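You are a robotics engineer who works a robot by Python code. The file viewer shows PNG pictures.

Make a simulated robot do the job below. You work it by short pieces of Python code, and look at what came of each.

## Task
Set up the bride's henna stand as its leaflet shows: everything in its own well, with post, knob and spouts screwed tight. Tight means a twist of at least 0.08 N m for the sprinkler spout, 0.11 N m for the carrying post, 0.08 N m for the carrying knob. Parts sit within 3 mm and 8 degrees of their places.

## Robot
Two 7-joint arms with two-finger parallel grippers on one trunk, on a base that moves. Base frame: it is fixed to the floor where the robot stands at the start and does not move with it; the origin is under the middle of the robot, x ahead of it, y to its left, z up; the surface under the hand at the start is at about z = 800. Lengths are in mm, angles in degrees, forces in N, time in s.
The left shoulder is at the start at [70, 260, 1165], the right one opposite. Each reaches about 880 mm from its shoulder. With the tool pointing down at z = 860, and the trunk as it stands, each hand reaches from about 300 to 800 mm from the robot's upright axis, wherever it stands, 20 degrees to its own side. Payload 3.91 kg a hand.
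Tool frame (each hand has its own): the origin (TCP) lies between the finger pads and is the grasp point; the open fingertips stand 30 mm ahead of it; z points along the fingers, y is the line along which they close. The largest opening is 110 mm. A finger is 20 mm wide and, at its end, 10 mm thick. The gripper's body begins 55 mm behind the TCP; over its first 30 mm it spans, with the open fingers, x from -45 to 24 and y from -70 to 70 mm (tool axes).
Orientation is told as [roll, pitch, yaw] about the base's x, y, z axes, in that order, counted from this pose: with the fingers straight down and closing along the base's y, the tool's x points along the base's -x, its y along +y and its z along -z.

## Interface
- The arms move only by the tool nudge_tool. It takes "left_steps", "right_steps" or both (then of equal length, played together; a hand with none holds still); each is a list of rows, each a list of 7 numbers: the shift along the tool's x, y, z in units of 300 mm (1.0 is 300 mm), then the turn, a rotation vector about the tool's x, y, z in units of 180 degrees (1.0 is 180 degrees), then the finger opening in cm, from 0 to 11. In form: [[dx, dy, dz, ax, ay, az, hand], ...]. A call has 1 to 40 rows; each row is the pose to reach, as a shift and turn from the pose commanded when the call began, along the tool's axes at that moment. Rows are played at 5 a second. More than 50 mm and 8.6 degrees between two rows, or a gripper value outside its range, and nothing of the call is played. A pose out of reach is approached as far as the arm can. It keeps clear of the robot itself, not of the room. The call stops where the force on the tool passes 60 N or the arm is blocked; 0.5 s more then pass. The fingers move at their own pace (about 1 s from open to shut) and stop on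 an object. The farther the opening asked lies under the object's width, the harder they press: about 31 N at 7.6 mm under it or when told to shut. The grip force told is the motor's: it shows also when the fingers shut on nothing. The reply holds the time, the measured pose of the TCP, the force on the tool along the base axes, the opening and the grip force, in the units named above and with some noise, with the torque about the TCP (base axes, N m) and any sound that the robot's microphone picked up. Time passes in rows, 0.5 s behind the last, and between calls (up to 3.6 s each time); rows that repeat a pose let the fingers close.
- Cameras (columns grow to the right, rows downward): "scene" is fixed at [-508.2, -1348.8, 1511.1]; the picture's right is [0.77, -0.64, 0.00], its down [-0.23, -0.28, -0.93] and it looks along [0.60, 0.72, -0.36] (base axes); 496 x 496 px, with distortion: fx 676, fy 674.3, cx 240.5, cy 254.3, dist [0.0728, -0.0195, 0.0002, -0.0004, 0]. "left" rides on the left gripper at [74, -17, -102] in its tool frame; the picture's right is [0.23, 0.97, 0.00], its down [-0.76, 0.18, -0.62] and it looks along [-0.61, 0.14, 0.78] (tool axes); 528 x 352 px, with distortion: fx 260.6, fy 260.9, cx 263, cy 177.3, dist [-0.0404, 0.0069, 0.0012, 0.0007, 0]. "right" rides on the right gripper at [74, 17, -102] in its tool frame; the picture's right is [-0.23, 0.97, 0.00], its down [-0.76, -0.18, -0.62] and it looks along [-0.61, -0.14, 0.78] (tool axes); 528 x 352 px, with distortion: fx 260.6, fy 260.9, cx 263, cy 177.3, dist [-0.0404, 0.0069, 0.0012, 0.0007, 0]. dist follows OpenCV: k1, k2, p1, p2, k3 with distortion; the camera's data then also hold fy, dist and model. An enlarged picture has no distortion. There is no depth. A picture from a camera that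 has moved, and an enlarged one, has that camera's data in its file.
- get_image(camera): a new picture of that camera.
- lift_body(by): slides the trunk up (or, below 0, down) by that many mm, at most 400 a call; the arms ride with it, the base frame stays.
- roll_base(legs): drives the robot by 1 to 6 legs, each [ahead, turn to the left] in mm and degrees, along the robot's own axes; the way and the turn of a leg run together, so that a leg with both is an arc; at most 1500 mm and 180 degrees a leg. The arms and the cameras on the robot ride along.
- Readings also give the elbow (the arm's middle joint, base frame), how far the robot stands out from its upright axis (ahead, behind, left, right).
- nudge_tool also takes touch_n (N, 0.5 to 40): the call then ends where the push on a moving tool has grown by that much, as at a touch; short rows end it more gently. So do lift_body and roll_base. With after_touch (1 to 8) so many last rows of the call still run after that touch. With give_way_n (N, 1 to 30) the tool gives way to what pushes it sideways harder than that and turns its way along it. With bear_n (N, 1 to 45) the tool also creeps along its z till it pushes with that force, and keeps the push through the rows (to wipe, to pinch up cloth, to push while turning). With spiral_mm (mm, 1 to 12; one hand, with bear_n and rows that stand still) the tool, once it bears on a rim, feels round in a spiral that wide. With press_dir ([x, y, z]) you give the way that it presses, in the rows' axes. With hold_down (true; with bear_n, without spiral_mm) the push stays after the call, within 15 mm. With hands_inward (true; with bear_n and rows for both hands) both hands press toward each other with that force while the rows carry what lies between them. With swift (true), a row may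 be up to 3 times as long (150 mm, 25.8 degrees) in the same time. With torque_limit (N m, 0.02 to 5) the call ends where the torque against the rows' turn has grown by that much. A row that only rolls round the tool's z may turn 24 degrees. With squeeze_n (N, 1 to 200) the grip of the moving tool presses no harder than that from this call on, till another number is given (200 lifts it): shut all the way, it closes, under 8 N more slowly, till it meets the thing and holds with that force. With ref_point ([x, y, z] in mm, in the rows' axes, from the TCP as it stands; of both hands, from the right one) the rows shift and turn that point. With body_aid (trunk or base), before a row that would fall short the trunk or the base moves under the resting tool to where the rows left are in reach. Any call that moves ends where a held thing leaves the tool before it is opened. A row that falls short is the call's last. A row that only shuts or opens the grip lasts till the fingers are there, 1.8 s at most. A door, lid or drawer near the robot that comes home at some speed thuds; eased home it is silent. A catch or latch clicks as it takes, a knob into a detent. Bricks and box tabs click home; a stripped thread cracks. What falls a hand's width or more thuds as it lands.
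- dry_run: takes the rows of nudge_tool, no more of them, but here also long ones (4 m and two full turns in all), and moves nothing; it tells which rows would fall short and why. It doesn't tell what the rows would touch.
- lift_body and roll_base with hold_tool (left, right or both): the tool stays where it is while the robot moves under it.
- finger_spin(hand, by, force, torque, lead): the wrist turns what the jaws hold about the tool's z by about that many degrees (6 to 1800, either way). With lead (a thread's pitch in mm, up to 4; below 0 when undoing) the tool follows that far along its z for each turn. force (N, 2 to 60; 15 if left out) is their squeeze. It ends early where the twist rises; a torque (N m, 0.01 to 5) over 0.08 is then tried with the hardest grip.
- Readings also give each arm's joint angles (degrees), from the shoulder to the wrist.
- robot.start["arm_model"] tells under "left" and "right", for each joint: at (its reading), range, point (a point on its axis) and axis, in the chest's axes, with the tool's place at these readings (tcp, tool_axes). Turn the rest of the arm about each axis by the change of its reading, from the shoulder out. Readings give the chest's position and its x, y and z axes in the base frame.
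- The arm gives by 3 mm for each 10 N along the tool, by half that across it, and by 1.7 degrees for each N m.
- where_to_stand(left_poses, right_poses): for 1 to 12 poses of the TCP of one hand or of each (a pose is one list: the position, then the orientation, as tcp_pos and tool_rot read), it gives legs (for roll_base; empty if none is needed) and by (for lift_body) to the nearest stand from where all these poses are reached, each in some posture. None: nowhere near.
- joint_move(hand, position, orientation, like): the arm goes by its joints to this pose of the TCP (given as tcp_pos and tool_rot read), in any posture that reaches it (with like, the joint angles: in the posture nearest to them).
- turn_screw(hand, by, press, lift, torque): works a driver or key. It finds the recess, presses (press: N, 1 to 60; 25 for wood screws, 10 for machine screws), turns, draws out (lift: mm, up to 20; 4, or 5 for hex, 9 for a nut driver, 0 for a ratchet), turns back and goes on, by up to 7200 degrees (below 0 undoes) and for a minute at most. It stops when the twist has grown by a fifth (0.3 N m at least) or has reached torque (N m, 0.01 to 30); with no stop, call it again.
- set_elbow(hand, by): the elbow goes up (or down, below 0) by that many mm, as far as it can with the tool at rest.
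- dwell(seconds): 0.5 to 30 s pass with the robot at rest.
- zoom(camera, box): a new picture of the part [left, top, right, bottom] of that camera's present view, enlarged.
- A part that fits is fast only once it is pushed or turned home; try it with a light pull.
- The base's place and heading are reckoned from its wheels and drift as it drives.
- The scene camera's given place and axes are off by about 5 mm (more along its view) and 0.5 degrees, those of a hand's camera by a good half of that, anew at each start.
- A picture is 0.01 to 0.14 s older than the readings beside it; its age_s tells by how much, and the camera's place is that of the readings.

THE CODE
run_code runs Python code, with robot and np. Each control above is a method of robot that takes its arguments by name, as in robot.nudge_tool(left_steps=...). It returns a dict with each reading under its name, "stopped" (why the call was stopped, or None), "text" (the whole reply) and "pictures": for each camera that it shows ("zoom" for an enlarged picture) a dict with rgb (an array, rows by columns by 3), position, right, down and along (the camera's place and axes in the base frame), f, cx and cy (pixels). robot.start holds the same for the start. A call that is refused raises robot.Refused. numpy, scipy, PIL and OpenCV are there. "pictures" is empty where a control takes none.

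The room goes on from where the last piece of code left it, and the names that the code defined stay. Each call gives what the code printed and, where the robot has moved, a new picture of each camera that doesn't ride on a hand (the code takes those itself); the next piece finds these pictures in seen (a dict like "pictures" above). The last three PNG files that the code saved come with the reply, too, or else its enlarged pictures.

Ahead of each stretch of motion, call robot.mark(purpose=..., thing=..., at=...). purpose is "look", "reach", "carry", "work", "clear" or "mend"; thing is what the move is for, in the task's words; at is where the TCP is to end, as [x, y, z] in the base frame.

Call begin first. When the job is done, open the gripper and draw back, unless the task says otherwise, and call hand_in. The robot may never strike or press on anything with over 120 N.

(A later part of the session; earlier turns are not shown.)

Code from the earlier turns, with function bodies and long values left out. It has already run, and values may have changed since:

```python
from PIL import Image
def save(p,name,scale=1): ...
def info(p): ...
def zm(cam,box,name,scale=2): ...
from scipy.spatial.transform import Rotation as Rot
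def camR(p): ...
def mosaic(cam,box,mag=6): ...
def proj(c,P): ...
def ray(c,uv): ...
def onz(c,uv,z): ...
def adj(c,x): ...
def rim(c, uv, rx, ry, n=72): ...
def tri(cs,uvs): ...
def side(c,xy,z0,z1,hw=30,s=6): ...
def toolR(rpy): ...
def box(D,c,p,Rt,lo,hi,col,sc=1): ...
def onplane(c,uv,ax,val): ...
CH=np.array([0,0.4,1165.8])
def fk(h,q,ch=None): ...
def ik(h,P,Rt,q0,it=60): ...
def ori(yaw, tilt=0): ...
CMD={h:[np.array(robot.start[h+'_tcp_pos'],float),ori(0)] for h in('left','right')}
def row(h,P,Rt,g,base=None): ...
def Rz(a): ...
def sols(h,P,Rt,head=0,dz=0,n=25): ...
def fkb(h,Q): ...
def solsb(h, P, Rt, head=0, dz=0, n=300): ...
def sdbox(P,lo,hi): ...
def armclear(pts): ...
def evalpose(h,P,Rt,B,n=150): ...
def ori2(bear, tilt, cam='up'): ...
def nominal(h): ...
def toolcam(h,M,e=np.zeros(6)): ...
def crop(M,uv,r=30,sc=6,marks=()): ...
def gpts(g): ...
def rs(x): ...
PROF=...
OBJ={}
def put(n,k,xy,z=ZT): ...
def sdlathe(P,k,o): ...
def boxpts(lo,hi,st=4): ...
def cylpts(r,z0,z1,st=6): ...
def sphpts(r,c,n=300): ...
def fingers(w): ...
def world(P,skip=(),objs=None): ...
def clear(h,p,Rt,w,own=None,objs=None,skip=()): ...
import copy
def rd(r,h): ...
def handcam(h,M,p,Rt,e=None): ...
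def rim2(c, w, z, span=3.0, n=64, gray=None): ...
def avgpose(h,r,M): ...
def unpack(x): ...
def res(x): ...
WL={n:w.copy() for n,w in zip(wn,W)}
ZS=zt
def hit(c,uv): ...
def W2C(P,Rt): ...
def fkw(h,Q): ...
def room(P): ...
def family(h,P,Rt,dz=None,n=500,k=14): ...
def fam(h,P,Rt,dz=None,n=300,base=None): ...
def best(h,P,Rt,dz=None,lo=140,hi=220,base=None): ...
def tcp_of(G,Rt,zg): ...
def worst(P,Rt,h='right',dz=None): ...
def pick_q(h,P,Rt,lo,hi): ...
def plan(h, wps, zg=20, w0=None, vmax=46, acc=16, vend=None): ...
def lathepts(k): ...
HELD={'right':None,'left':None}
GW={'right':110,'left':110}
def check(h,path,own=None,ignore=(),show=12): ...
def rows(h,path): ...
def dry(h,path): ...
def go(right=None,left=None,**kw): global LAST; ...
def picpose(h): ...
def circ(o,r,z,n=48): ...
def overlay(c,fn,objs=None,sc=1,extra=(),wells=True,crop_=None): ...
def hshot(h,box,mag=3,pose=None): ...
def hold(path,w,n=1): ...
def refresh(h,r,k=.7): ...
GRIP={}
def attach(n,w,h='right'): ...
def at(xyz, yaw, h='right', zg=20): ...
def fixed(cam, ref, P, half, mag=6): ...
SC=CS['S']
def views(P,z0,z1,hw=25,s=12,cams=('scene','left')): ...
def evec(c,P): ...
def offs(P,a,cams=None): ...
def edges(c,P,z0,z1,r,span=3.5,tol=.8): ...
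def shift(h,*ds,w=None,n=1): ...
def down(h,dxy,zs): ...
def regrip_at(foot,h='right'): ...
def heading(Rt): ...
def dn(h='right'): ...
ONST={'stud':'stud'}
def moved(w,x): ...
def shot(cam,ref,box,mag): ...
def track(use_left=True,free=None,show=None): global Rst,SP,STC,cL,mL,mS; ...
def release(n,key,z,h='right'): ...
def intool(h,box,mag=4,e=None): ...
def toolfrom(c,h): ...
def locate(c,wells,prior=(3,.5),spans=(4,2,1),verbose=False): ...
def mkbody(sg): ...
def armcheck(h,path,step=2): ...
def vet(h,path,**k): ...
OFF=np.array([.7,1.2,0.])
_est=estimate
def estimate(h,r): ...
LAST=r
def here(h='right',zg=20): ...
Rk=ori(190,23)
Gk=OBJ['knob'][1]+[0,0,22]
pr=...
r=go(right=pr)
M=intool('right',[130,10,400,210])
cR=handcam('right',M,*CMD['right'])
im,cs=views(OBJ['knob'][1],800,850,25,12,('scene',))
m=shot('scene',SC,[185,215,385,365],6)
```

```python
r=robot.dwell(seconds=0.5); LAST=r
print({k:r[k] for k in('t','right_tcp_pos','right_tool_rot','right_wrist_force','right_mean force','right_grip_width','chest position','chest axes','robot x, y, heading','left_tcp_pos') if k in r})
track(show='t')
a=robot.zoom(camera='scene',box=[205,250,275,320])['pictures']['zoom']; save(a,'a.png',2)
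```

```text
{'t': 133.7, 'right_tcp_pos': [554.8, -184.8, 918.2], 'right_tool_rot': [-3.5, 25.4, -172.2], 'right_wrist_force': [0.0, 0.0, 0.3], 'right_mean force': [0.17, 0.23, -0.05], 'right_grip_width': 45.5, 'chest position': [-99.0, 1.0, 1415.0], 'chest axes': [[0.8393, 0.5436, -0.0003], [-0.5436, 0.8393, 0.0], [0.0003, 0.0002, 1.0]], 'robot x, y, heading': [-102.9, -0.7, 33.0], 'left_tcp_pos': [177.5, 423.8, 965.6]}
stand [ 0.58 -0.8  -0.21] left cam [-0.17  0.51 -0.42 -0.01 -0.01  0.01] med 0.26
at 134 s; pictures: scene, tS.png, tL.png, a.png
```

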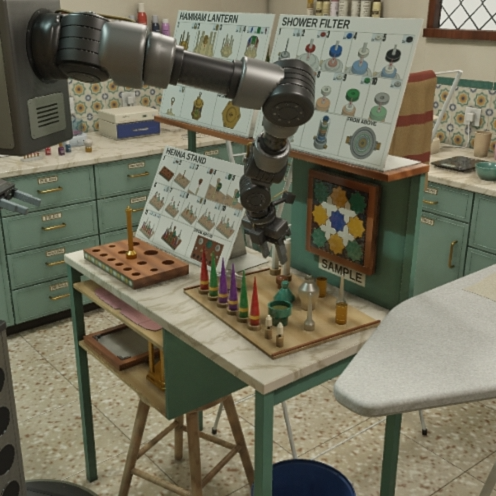

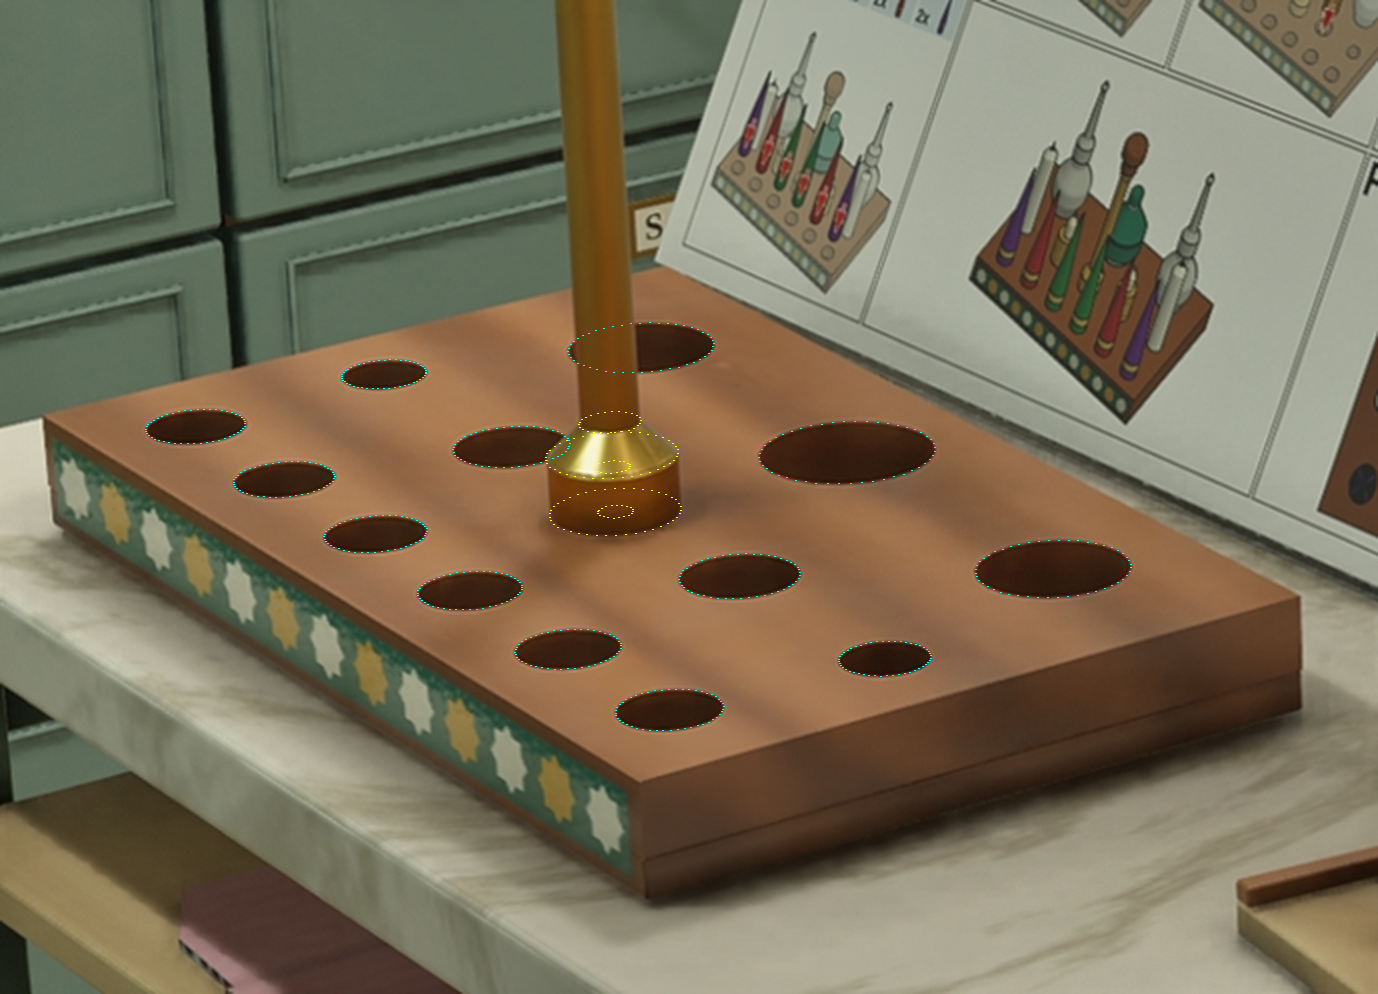

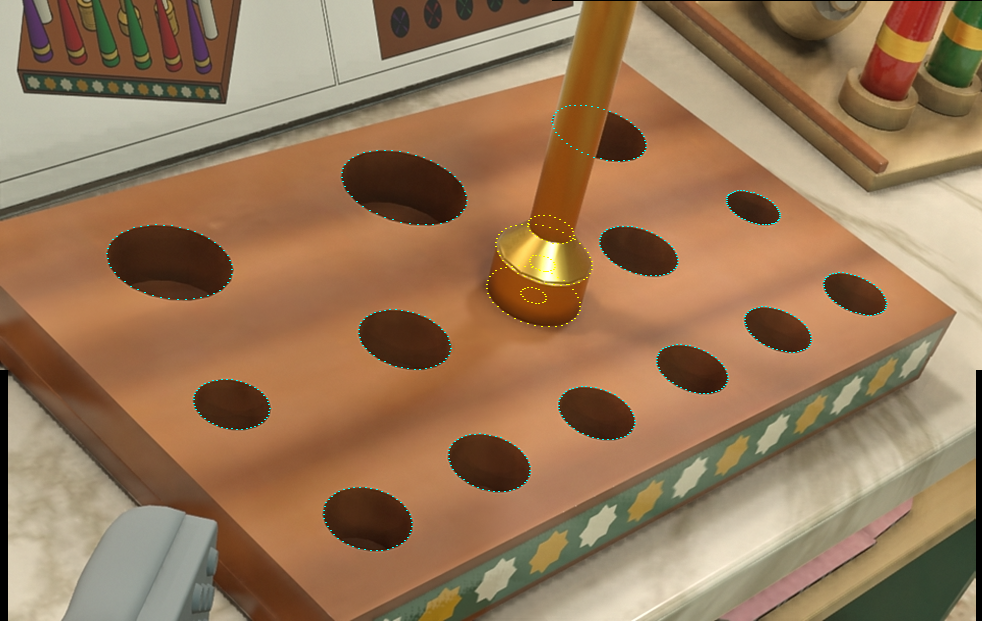

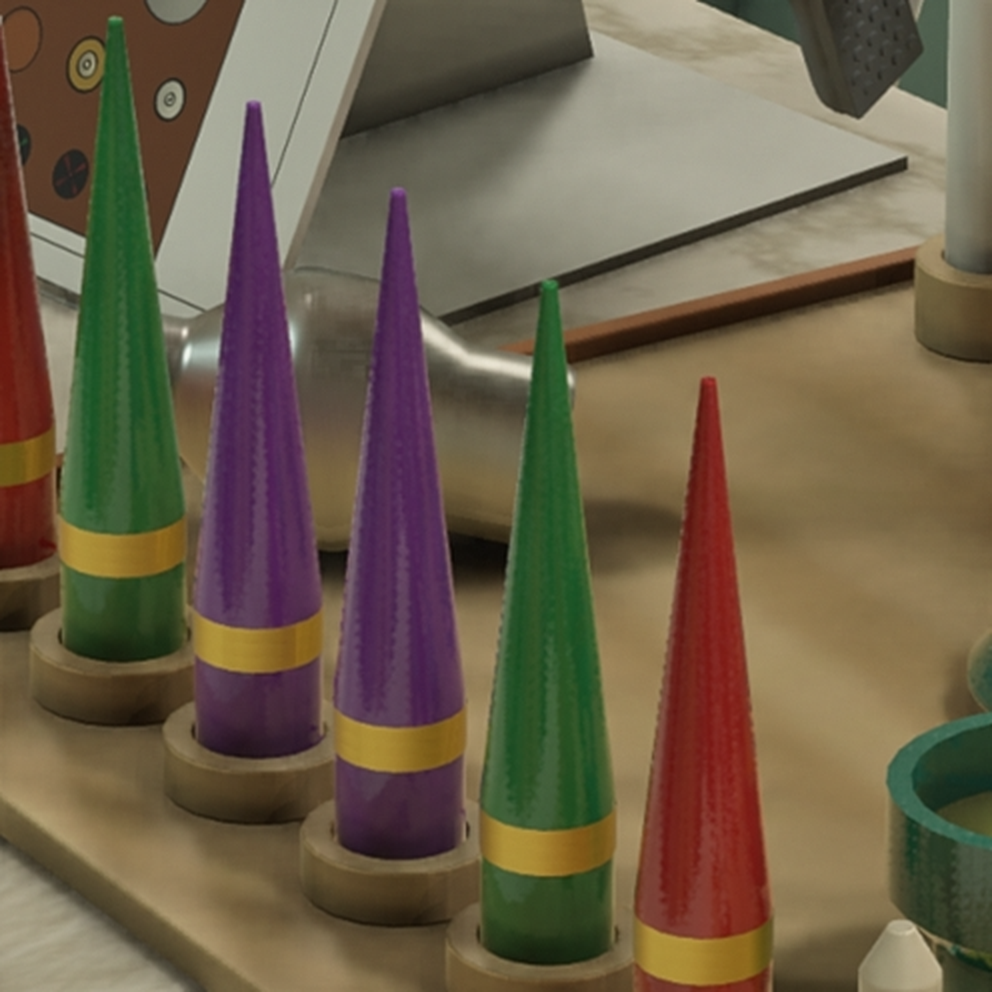

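```python
PROF['knob']=[(0,10.5),(11,10.5),(16,15.8),(27,15.8),(32,10)]
PROF['lump']=[(0,55),(50,55)]; OBJ['sprA']=['lump',np.array([470,-110,807.])]
_plan=plan
def plan(h,wps,zg=20,vmax=28,acc=9,**k):
    pth=_plan(h,wps,zg,vmax=vmax,acc=acc,**k)
    # openings change in steps of 4 mm or more, never by creeping
    out=[];cur=GW[h] if k.get('w0') is None else k['w0']; ws=[cur]+[w[2] for w in wps]; fin=ws[-1]
    for p,Rt,w in pth:
        if abs(w-cur)>=6: cur=w if abs(w-fin)>=4 else fin
        out.append((p,Rt,cur))
    if abs(out[-1][2]-fin)>=3: out[-1]=(out[-1][0],out[-1][1],fin)
    return out
CMD['right']=estimate('right',r); GW['right']=46
M=intool('right',[130,10,400,210]); cR=handcam('right',M,*CMD['right']); overlay(cR,'a.png',objs=['knob','lid','hd1','hd2'])
Gk=OBJ['knob'][1]+[0,0,21]
pr=plan('right',[(Gk-35*Rk[:,2],Rk,46,25,12),(Gk,Rk,46,0,10)]); vet('right',pr)
```

```text
8 rows; fing-knob 7.2@5 | fing-tray 7.9@7 | fing-table 13.9@7 | fing-hd2 21.1@7 | fing-lid 23.3@7 | fing-cd2 26.6@7
arm (joint margin/room): 0:48/49 2:53/43 4:56/43 6:58/45 7:58/45
dry: every row is in reach
at 134 s; pictures: scene, a.png
```

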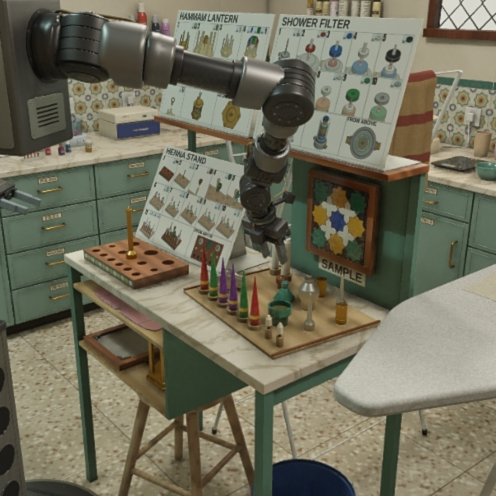

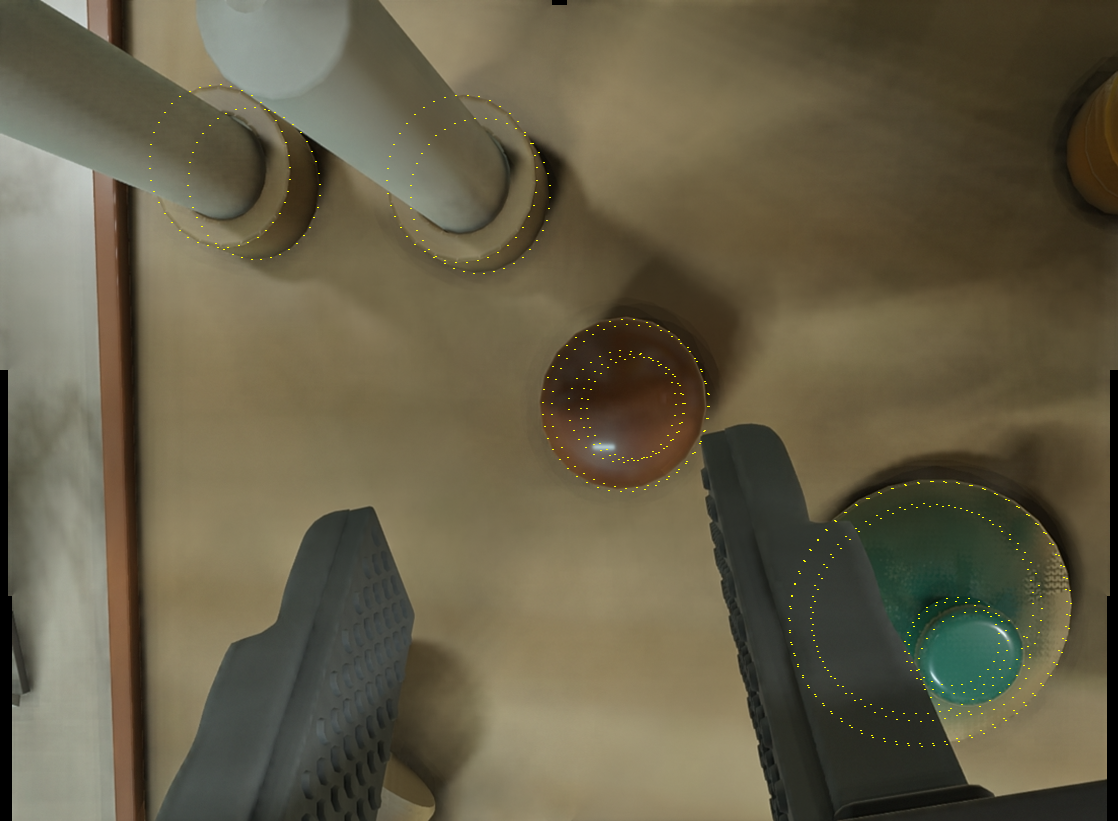

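```python
robot.mark(purpose='reach',thing='carrying knob',at=pr[-1][0].round().tolist())
r=go(right=pr,touch_n=10)
if not r['stopped']:
    r=go(right=shift('right',[0,0,0],w=0),squeeze_n=25); refresh('right',r,.5); attach('knob',31)
M=intool('right',[130,10,400,210]); cR=handcam('right',M,*CMD['right']); overlay(cR,'a.png',objs=['knob','lid','hd1','hd2'])
```

```text
right t 137.2 pos [ 577.9 -188.3  845.1] err [ 0.6 -0.3 -1.3] [0.16 0.13 0.18] F [-0.3, 0.4, 0.4] M [0.01, 0.0, 0.02] w 45.5 0.0 
   q [58.9, 57.5, -117.4, 79.9, -17.0, -23.4, -49.4] el [423.9, -334.6, 1287.6] chest z 1415.5
right joints allow a turn about the tool's z of: [360.0, -130.0]
right t 138.2 pos [ 577.9 -188.   844.8] err [ 0.6 -0.  -1.6] [0.16 0.13 0.18] F [0.4, 0.0, 0.2] M [0.01, 0.0, -0.02] w 30.1 25.0 
   q [58.8, 57.4, -117.4, 79.8, -17.0, -23.4, -49.3] el [423.9, -334.6, 1287.6] chest z 1415.5
right joints allow a turn about the tool's z of: [360.0, -130.0]
foot in tool [-8.25  0.   38.3 ]
at 138 s; pictures: scene, a.png
```

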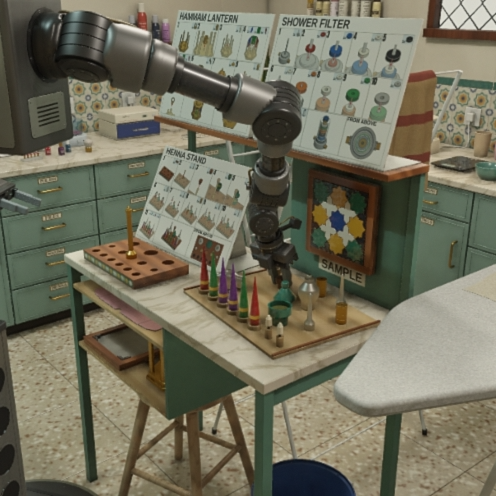

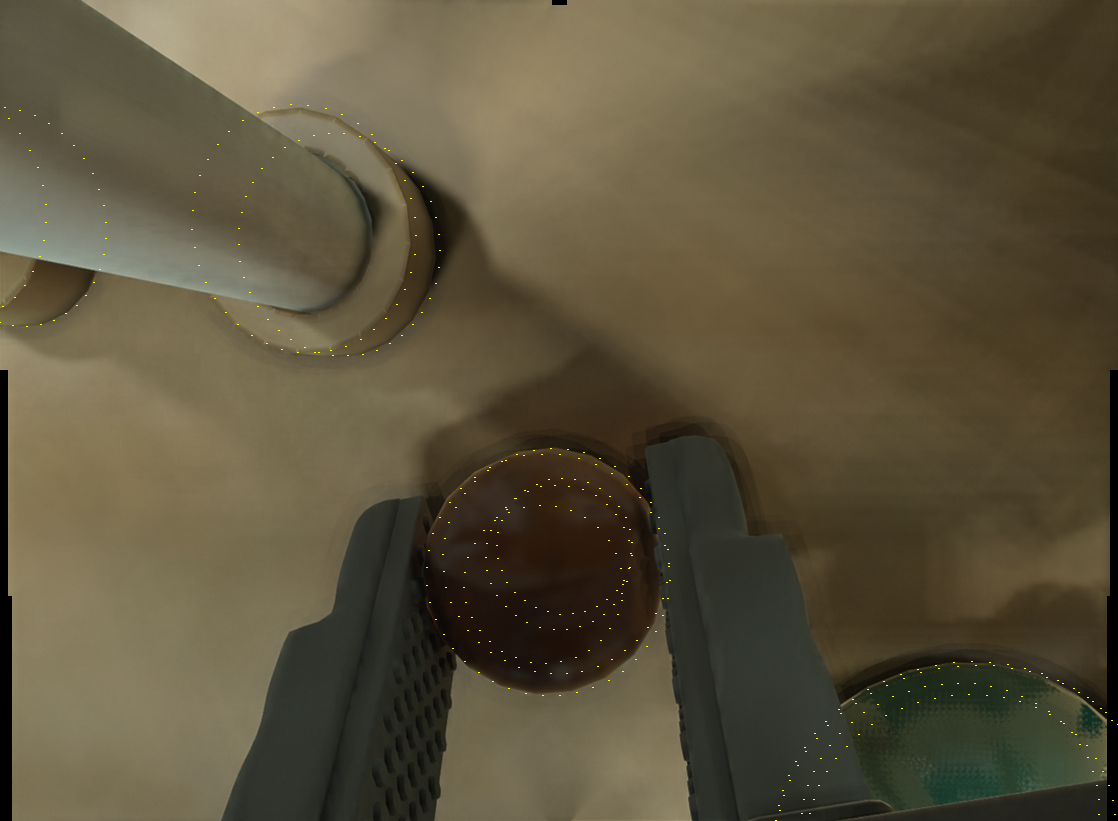

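```python
o=OBJ['knob'][1]; sd_=OBJ['post'][1]
pr=plan('right',[(*at(o+[-6,0,22],190),0,15,14),(*at([500,-140,935],195),0,60),(*at([440,20,1005],212),0,60),(*at([sd_[0],sd_[1]-15,1003],228),0,25),(*at([sd_[0],sd_[1],996],230),0,8,12),(*at([sd_[0],sd_[1],984],230),0,0,8)])
vet('right',pr)
```

```text
26 rows; load-tray 7.0@0 | load-post 9.7@25 | load-table 13.0@0 | fing-tray 13.9@0 | fing-post 18.6@25 | fing-table 19.9@0 | fing-hd2 23.2@0 | load-hd2 26.0@0 | fing-lid 27.7@0 | fing-cd2 28.0@0 | fing-sprA 29.6@4
arm (joint margin/room): 0:57/43 2:55/42 4:45/57 6:34/74 8:26/94 10:22/98 12:19/91 14:19/85 16:21/85 18:24/91 20:22/96 22:24/100 24:26/102 25:27/103
dry: every row is in reach
at 138 s; pictures: scene
```

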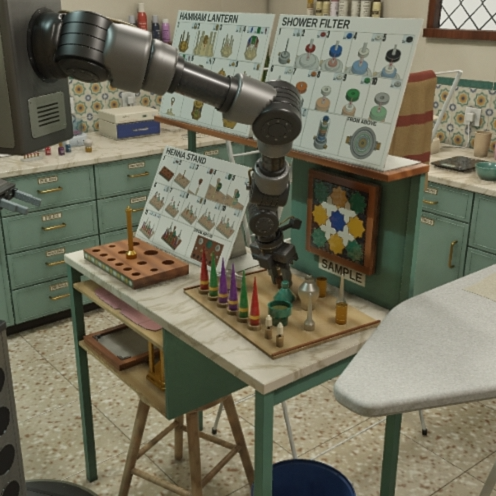

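```python
robot.mark(purpose='carry',thing='carrying knob',at=pr[-1][0].round().tolist())
r=go(right=pr); refresh('right',r,.5)
def campose(wells,box=[110,0,420,200],mag=3,fn='b.png',objs=None):
    M=intool('right',box,mag); c=locate(handcam('right',M,*CMD['right']),wells); pa,Ra=toolfrom(c,'right')
    print('by camera: tcp',pa,'minus cmd',pa-CMD['right'][0],Rot.from_matrix(Ra@CMD['right'][1].T).as_rotvec(degrees=True))
    ex=[]
    if HELD['right']:
        ft=pa+Ra@GRIP['right']['b']; ax=Ra@GRIP['right']['ax']; print('   foot',ft,'lean',np.degrees(ax[:2]))
        ex=[circ([0,0],rr,zz)@GRIP['right']['R']@Ra.T+ft for zz,rr in PROF[OBJ[HELD['right'][0]][0]]]
    overlay(c,fn,objs=objs if objs is not None else list(ONST),extra=ex); return c,pa,Ra
c2,pa,Ra=campose(['b','sL','kL','cL','f5','f4','f3'])
im,cs=views(sd_,955,1025,25,12,('scene',)); Image.fromarray(im).save('a.png'); print(sd_,edges(cs[0],sd_,1000,1010,15.8),edges(cs[0],sd_,985,992,10.5),edges(cs[0],sd_,935,955,7))
```

```text
right t 143.8 pos [ 362.4  182.5 1023.6] err [-1.4 -1.8  1.1] [-0.25  0.03 -0.04] F [0.4, 0.3, 0.4] M [0.02, -0.03, -0.01] w 30.1 24.3 
   q [81.7, 18.1, -109.9, 111.0, -64.2, -37.2, -18.7] el [452.9, -56.2, 1351.4] chest z 1415.4
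right joints allow a turn about the tool's z of: [190.0, -160.0]
by camera: tcp [ 363.61  183.3  1023.47] minus cmd [ 0.12 -0.56  0.55] [ 0.   -0.05 -0.03]
   foot [368.32 188.83 984.97] lean [-0.05  0.12]
[368.48 189.87 828.92] (np.float64(-2.0), np.float64(15.7)) (np.float64(0.65), np.float64(10.85)) (np.float64(-0.05), np.float64(6.5))
at 144 s; pictures: scene, b.png, a.png
```

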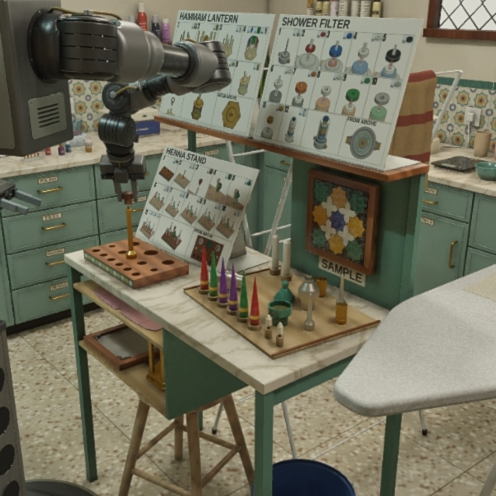

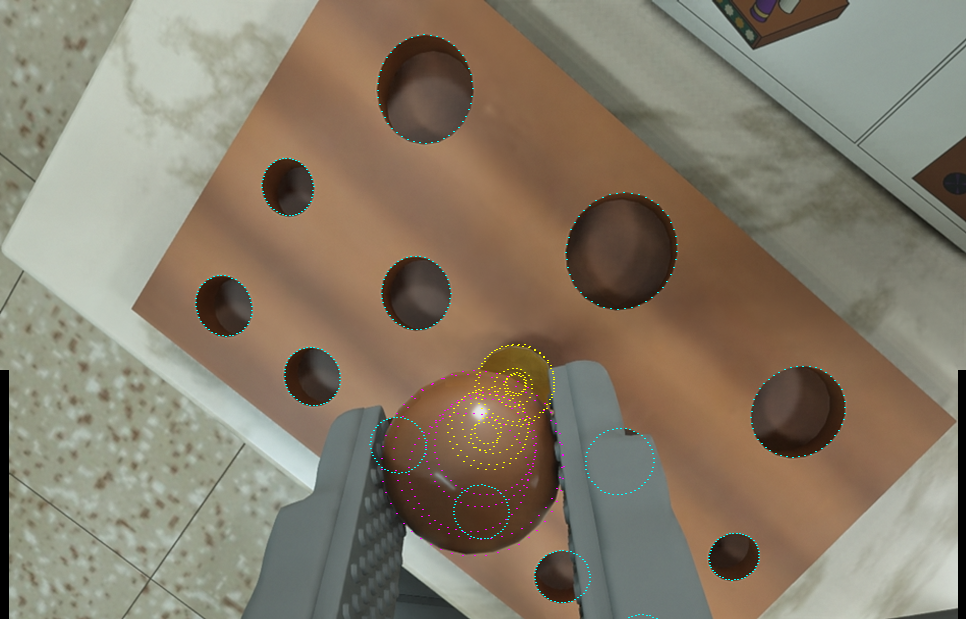

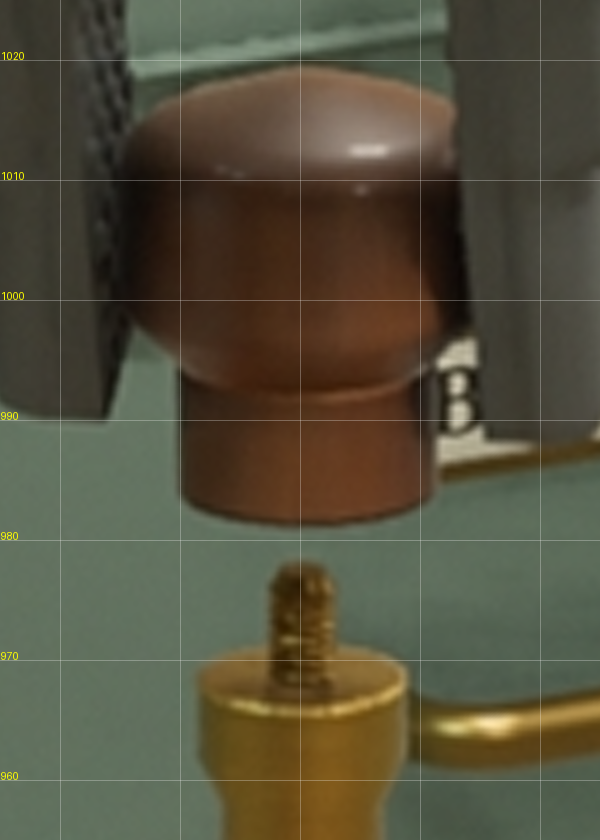

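```python
CMD['right'][0]=pa.copy()
robot.mark(purpose='carry',thing='carrying knob',at=(pa+[0,0,-12]).round().tolist())
r=go(right=down('right',[-.3,-1.35],[-1,-3,-5,-7,-9,-11,-13,-15,-17]),touch_n=4)
c2,pa,Ra=campose(['b','sL','kL','cL','f5','f4','sR'])
im,cs=views(sd_,955,1025,25,12,('scene',)); Image.fromarray(im).save('a.png'); print(edges(cs[0],sd_,976,982,10.8),edges(cs[0],sd_,935,955,6.7))
```

```text
right t 145.9 pos [ 364.2  183.3 1010.2] err [ 0.3 -1.3  3.7] [-0.07  0.09 -0.01] F [-0.4, -1.6, 0.9] M [0.0, 0.09, 0.0] w 30.1 24.3 
   q [80.1, 18.1, -110.3, 109.3, -62.5, -38.1, -20.8] el [451.3, -57.1, 1341.1] chest z 1415.4
right joints allow a turn about the tool's z of: [200.0, -160.0]
stopped in row 8 (right hand): the force on the tool changed by as much as was asked; the commanded pose now lies on the row's line, as far along as the tool got
by camera: tcp [ 363.94  184.23 1011.05] minus cmd [-0.26  0.93  0.85] [ 0.08 -0.07 -0.1 ]
   foot [368.6  189.76 972.55] lean [0.03 0.11]
(np.float64(0.15), np.float64(10.75)) (np.float64(0.1), np.float64(6.5))
at 146 s; pictures: scene, b.png, a.png
```

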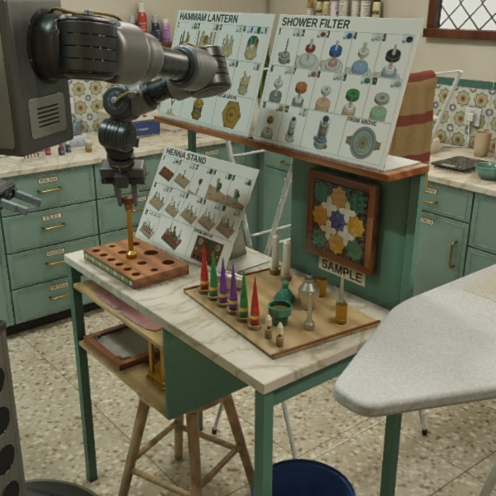

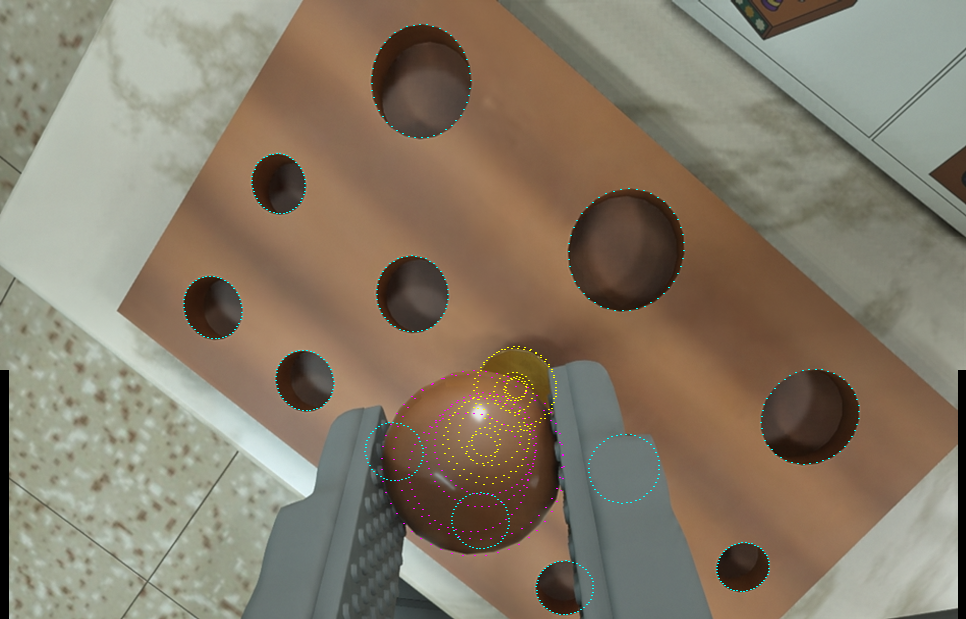

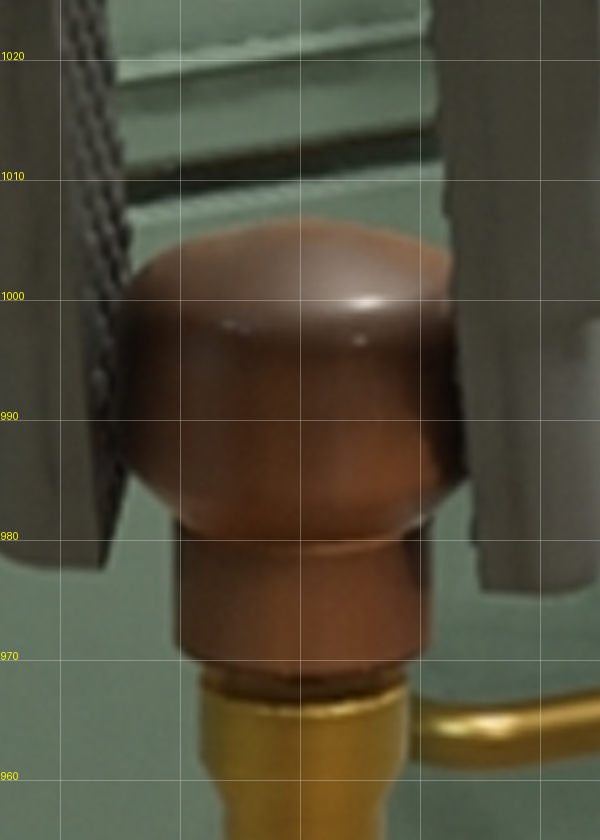

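```python
CMD['right'][0]=pa.copy(); release('knob','stud',971.7); GW['right']=42
p,Rt=CMD['right']
pr=[(p,Rt,42)]+plan('right',[([sd_[0],sd_[1],988],ori(212,0),42,0)],vmax=24); check('right',pr); dry('right',pr)
robot.mark(purpose='work',thing='carrying knob',at=pr[-1][0].round().tolist())
r=go(right=pr)
c2,pa,Ra=campose(['b','sR','kL','cL','f5','f4','kR','cR','f0','f1']); print(pa[:2]-sd_[:2])
```

```text
11 rows; fing-knob 5.0@5 | fing-post 15.1@10
dry: every row is in reach
right t 148.8 pos [ 368.7  188.6 1008.7] err [ 0.2 -1.3  0.7] [ 0.  -0.  -0.1] F [-0.1, -0.9, 0.2] M [0.01, 0.0, 0.04] w 42.0 0.0 
   q [82.7, 11.7, -108.8, 90.6, -69.7, -7.4, -10.2] el [437.4, -20.3, 1357.5] chest z 1416.4
right joints allow a turn about the tool's z of: [180.0, -170.0]
by camera: tcp [ 369.54  190.43 1008.76] minus cmd [1.06 0.56 0.76] [ 0.07 -0.12 -0.13]
[1.06 0.56]
at 149 s; pictures: scene, b.png
```

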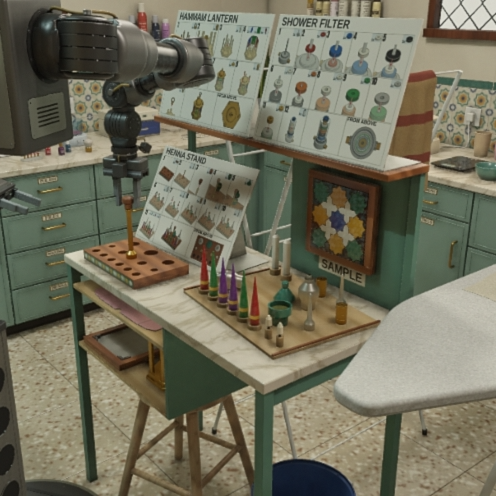

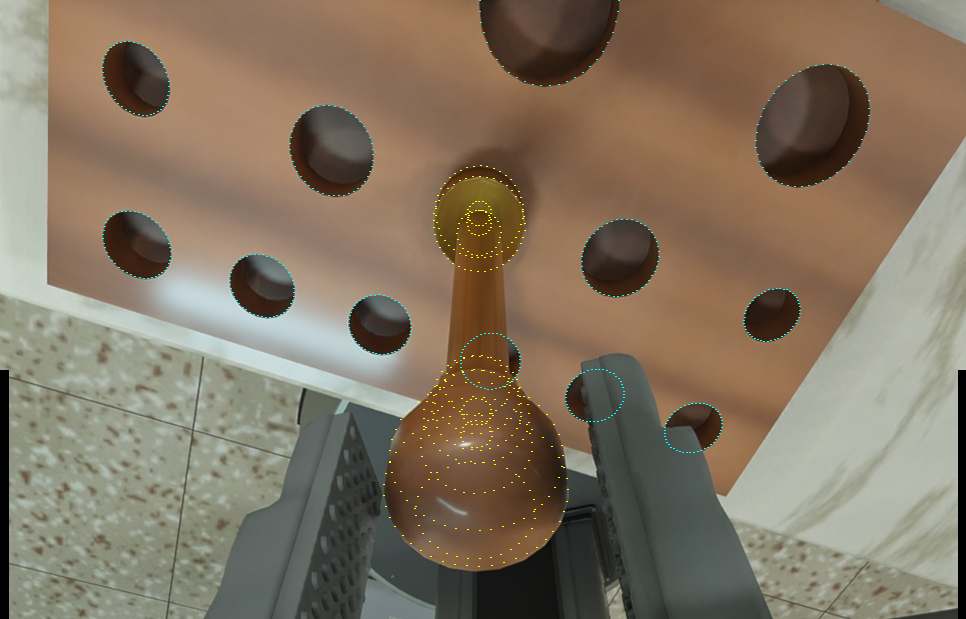

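```python
CMD['right'][0]=pa.copy()
robot.mark(purpose='work',thing='carrying knob',at=[368.5,189.9,1006])
r=go(right=shift('right',[-.9,-.5,0]))
def spin(by,torque,lead,force=15):
    global LAST
    r=robot.finger_spin(hand='right',by=by,force=force,torque=torque,lead=lead); LAST=r
    print('\n'.join(l for l in r['text'].split('\n') if not l.startswith(('left_j','left_el','left_tcp','left_tool','trunk','robot x','stands','chest')))); CMD['right']=estimate('right',r); GW['right']=r['right_grip_width']; return r
r=spin(1800,.13,1.0)
im,cs=views(sd_,955,1025,25,12,('scene',)); Image.fromarray(im).save('a.png')
```

```text
right t 149.3 pos [ 366.3  186.8 1007.9] err [-2.3 -3.1 -0.9] [ 0. -0.  0.] F [0.3, -0.2, 0.2] M [-0.01, 0.03, -0.02] w 42.0 0.1 
   q [82.6, 11.8, -108.8, 91.1, -69.8, -7.7, -10.0] el [438.1, -17.4, 1357.4] chest z 1416.4
right joints allow a turn about the tool's z of: [180.0, -180.0]
t: 210.4
left_wrist_force: [-1.3, -0.2, -0.2]
left_mean force: [-0.13, -0.02, -0.24]
left_moment: [-0.01, 0.0, 0.0]
left_grip_width: 70.0
left_grip_force: 0.1
right_tcp_pos: [369.2, 189.0, 1005.0]
right_tool_rot: [-0.1, 0.9, 51.8]
right_wrist_force: [0.1, 0.1, 0.1]
right_mean force: [-0.07, 0.1, -0.2]
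right_moment: [-0.01, -0.03, -0.01]
right_grip_width: 47.5
right_grip_force: 0.1
right_joint angles: [72.6, 12.9, -91.4, 85.9, -84.0, -15.9, 143.6]
right_elbow: [428.9, -30.4, 1302.2]
stops so far: 2, the hardest at 93 N
fingers rolled: 1060.0
strokes: 7
at 210 s; pictures: scene, a.png
```

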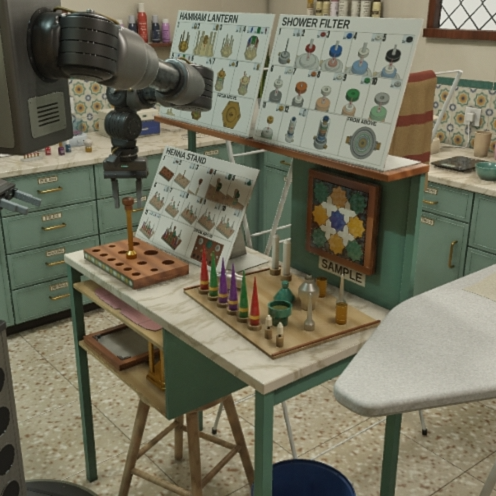

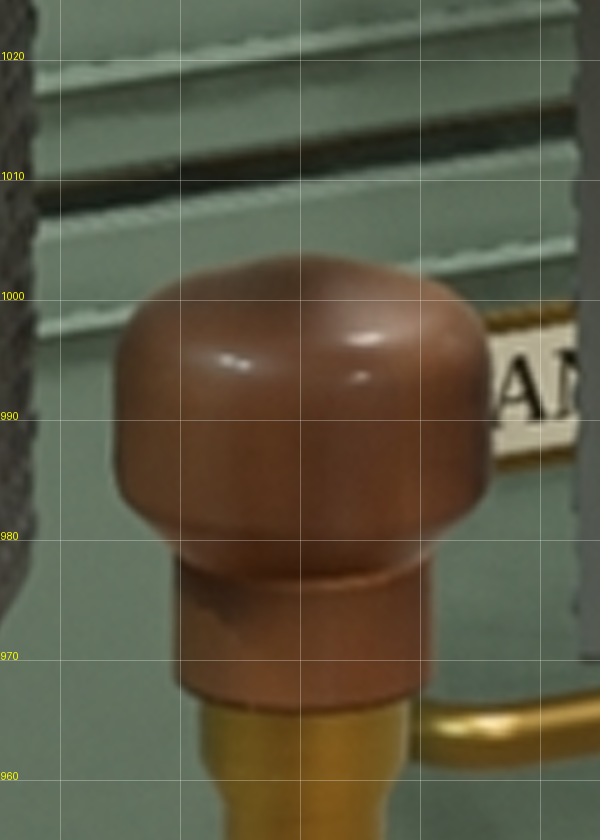

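```python
robot.mark(purpose='work',thing='carrying knob',at=[368.5,189.9,1005])
r=spin(720,.13,1.0)
OBJ['knob'][1][2]=968.7; PROF['knob']=[(0,10.7),(11,10.7),(16,15.8),(28,15.8),(32,11),(34.5,2)]
track()
im,cs=views(OBJ['post'][1],955,1025,25,12,('scene',)); Image.fromarray(im).save('a.png')
```

```text
t: 230.7
left_wrist_force: [0.6, 0.6, -0.9]
left_mean force: [0.03, -0.03, -0.25]
left_moment: [0.0, -0.01, 0.01]
left_grip_width: 70.0
left_grip_force: 0.1
right_tcp_pos: [368.6, 189.2, 1004.0]
right_tool_rot: [0.1, -0.6, -142.5]
right_wrist_force: [0.2, 0.4, 0.4]
right_mean force: [-0.03, -0.32, 0.22]
right_moment: [-0.03, 0.0, 0.0]
right_grip_width: 47.5
right_grip_force: 0.0
right_joint angles: [82.1, 11.3, -108.8, 89.3, -69.9, -7.0, -16.6]
right_elbow: [436.9, -15.4, 1355.6]
stops so far: 2, the hardest at 93 N
fingers rolled: 10.0
strokes: 2
stopped: the twist at the wrist rose to the torque asked for
stand [ 0.72 -0.79 -0.15] left cam [ 0.16 -0.13 -0.11 -0.    0.   -0.  ] med 0.26
at 231 s; pictures: scene, a.png
```

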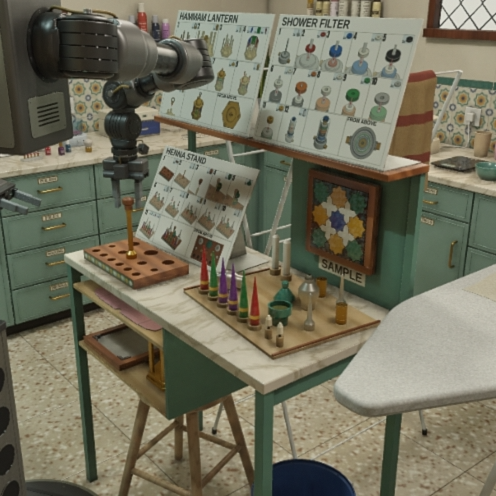

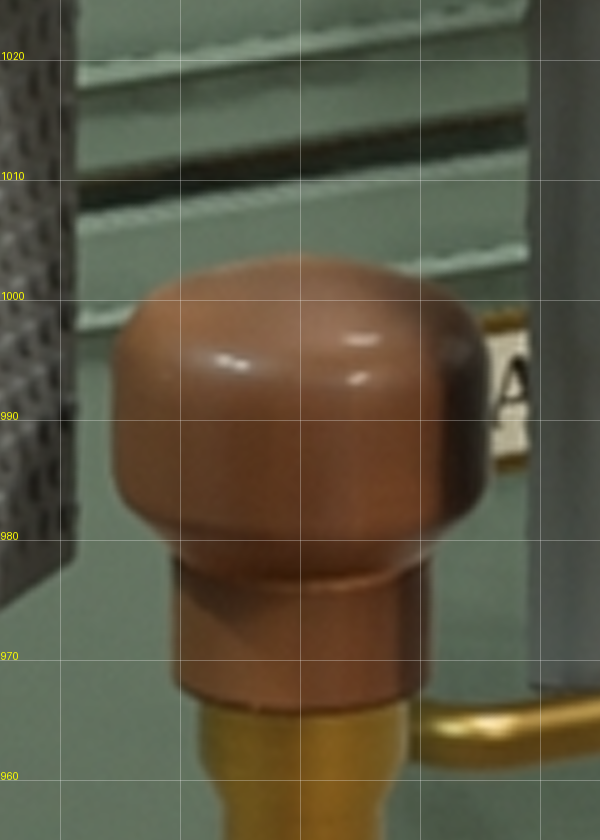

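```python
def scan(n,xy,zb,gh,w,tilts,yaws,zg=20):
    ob=copy.deepcopy(OBJ); print(n,list(yaws))
    for t in tilts:
        out=[]
        for o in (OBJ[n][1],np.array([xy[0],xy[1],zb])):
            ob[n][1]=o; out.append([clear('right',o+[0,0,gh]-zg*ori(y,t)[:,2],ori(y,t),w,n,ob,skip=('tray','table','stand')) for y in yaws])
        print('  t',t,'pick ',' '.join(f'{a:.0f}{b}' for a,b in out[0]));print('       place',' '.join(f'{a:.0f}{b}' for a,b in out[1]))
scan('bowl',WL['b'],ZS-18,36,70,[0,15,25,35],range(120,301,15))
scan('lid',WL['b'],ZS-18+40,43,32,[0,15,25,35],range(120,301,15),zg=23)
# depth of the wells from the hand camera
c2,pa,Ra=campose(['b','sR','kL','cL','f5','f4','kR','cR','f0','f1'],mag=4)
overlay(c2,'a.png',objs=[],extra=[circ(WL[k],WL[k][2],ZS-d) for k in WL for d in (18,)])
```

```text
bowl [120, 135, 150, 165, 180, 195, 210, 225, 240, 255, 270, 285, 300]
  t 0 pick  15c6 7c6 10c6 12c6 9c6 9c6 13c6 0c6 -1c6 -0c6 -2c6 7c6 18c6
       place -1post 9knob 2post 5post 7post 5post 3post 9knob -3post -6post -4post -6post -1post
  t 15 pick  -1c6 1c6 -2c6 -3c6 -3c6 0c6 -2c6 -3c6 -1c6 0c6 3c6 9sp1 10sp1
       place -6post -9knob -12knob -7knob -7knob -7knob -13knob -8knob -6post -6post -3post 0post 6post
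  t 25 pick  -2c6 -3c6 -3c6 -3c6 -3c6 -4c6 -4c6 -3c6 -1c6 3c6 3c6 -1sp1 -2sp1
       place -6post -6post -11knob -6post -8knob -6post -12knob -6post -6post -5post 2post 0post 5post
  t 35 pick  -6c5 -6c5 -4c6 -4c5 -3c6 -4c6 -5c6 -4c6 0c6 -0sp1 -2sp1 -2sp1 -3sp1
       place -6post -6post -6post -12knob -10knob -13knob -6post -6post -7post 1post 2post 0post 5post
lid [120, 135, 150, 165, 180, 195, 210, 225, 240, 255, 270, 285, 300]
  t 0 pick  30sprB 24sprB 19sprB 16sprB 17sprB 18sprB 16sprB 17sprB 21sprB 27sprB 33sprB 35sprB 30sprB
       place -8knob 5knob -4knob -2knob 0knob -2knob -4knob 4knob -10knob -12knob -11knob -12knob -8knob
  t 15 pick  29sprB 22sprB 18sprB 16sprB 17sprB 17sprB 13sprB 13sprB 17sprB 19sprB 18sprB 18sprB 18sprB
       place -11knob -10knob -12knob -9knob -5post -10knob -12knob -8knob -11knob -12knob -11knob 1knob 15knob
  t 25 pick  28sprB 22sprB 17sprB 16sprB 17sprB 16sprB 11sprB 10sprB 13sprB 10sprB 6sprB 6sprB 7sprB
       place -11knob -6post -6post -6knob -7knob -6post -5post -6post -11knob -12knob 2knob 15knob 27post
  t 35 pick  28sprB 22sprB 17sprB 15sprB 17sprB 16sprB 10sprB 7sprB 8sprB 5sprB -1sprB -1sprB 1sprB
       place -10knob -10knob -6post -5post -6post -5post -6post -11knob -9knob -1knob 16knob 27post 26post
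by camera: tcp [ 369.35  190.48 1004.76] minus cmd [ 0.65 -0.53  0.6 ] [ 0.08 -0.08 -0.03]
at 231 s; pictures: b.png, a.png
```

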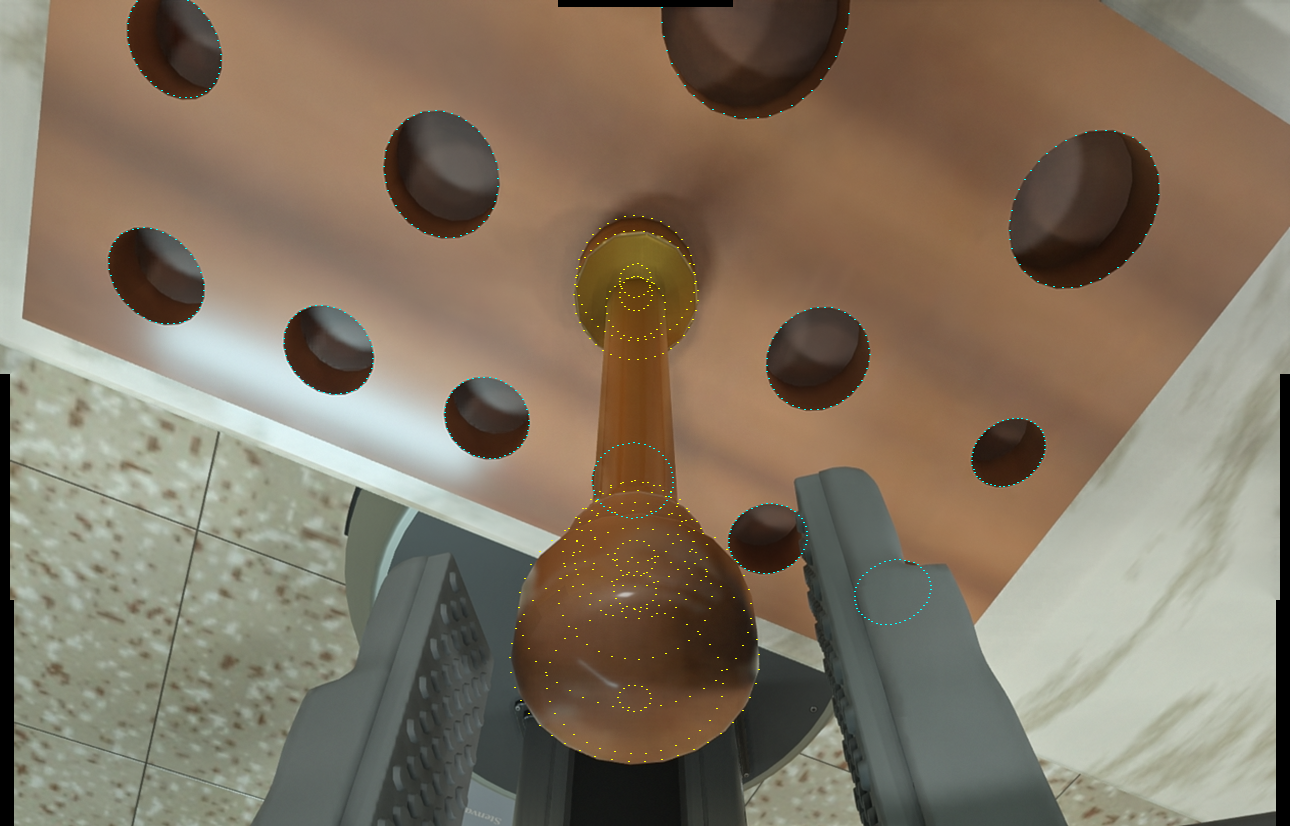

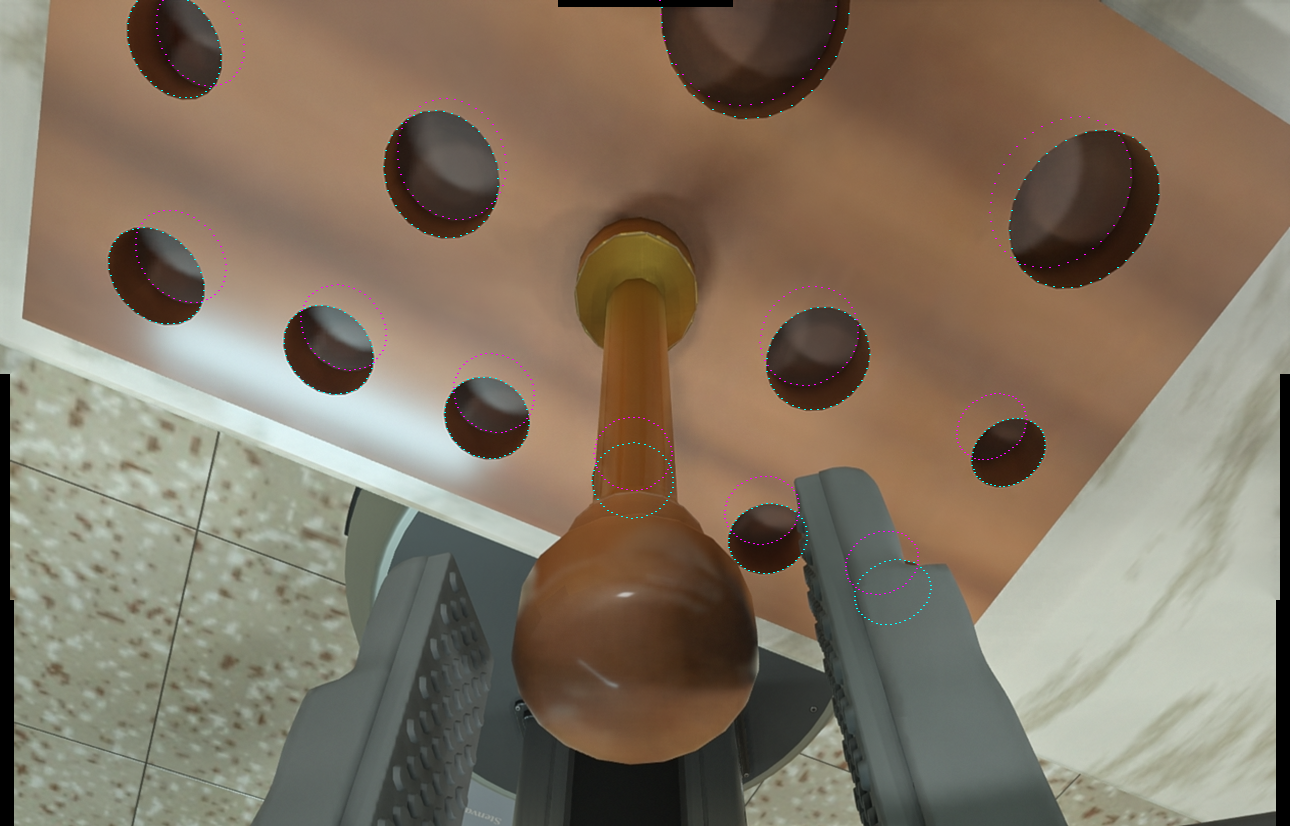

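```python
CMD['right'][0]=pa.copy()
scan('bowl',WL['b'],ZS+4,36,70,[-8,-12],range(150,226,15)); scan('bowl',WL['b'],ZS-18,36,70,[-8,-12],range(150,226,15))
for nm,G,y,t in [('bowl pick',(446,-330,843),180,-10),('bowl up',(465,-250,950),180,-10),('mid',(465,-50,950),180,-10),('place',(430,190,869),185,-10),('place',(430,190,847),185,-10),('lid',(430,190,905),295,25),('lid',(430,190,894),285,30)]:
    print(nm,worst(tcp_of(G,ori(y,t),20),ori(y,t),dz=250))
```

```text
bowl [150, 165, 180, 195, 210, 225]
  t -8 pick  22c6 23c6 16sp1 14sp1 16sp1 7c6
       place 10knob 14knob 16knob 14knob 9knob 10knob
  t -12 pick  24hs1 19sp1 13sp1 14sp1 16sp1 7c6
       place 17knob 21knob 23knob 21knob 16knob 15knob
bowl [150, 165, 180, 195, 210, 225]
  t -8 pick  22c6 23c6 16sp1 14sp1 16sp1 7c6
       place 14post 18post 20post 17post 13post 16knob
  t -12 pick  24hs1 19sp1 13sp1 14sp1 16sp1 7c6
       place 19post 24post 17leaflet 18leaflet 18post 16post
bowl pick 30:40/38 50:36/32 70:19/31 90:3/32 150:0/94 170:10/94 190:7/94
bowl up 30:2/30 50:25/26 70:13/22
mid 30:9/33 50:27/29 70:18/22
place 30:18/80 50:27/54 70:14/29 90:6/25 110:5/30 130:6/41 150:13/53 170:17/78 190:15/93
place 30:21/81 50:25/43 70:11/37 90:11/38 110:11/45 130:17/66 150:21/72 170:16/100 190:15/100
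lid 30:3/63 50:25/58 70:41/48 90:34/35 110:19/25 130:8/24
lid 30:0/68 50:22/66 70:48/58 90:44/51 110:29/47 130:15/47 150:7/54 170:1/69
at 231 s; pictures: none, as the robot has not moved
```

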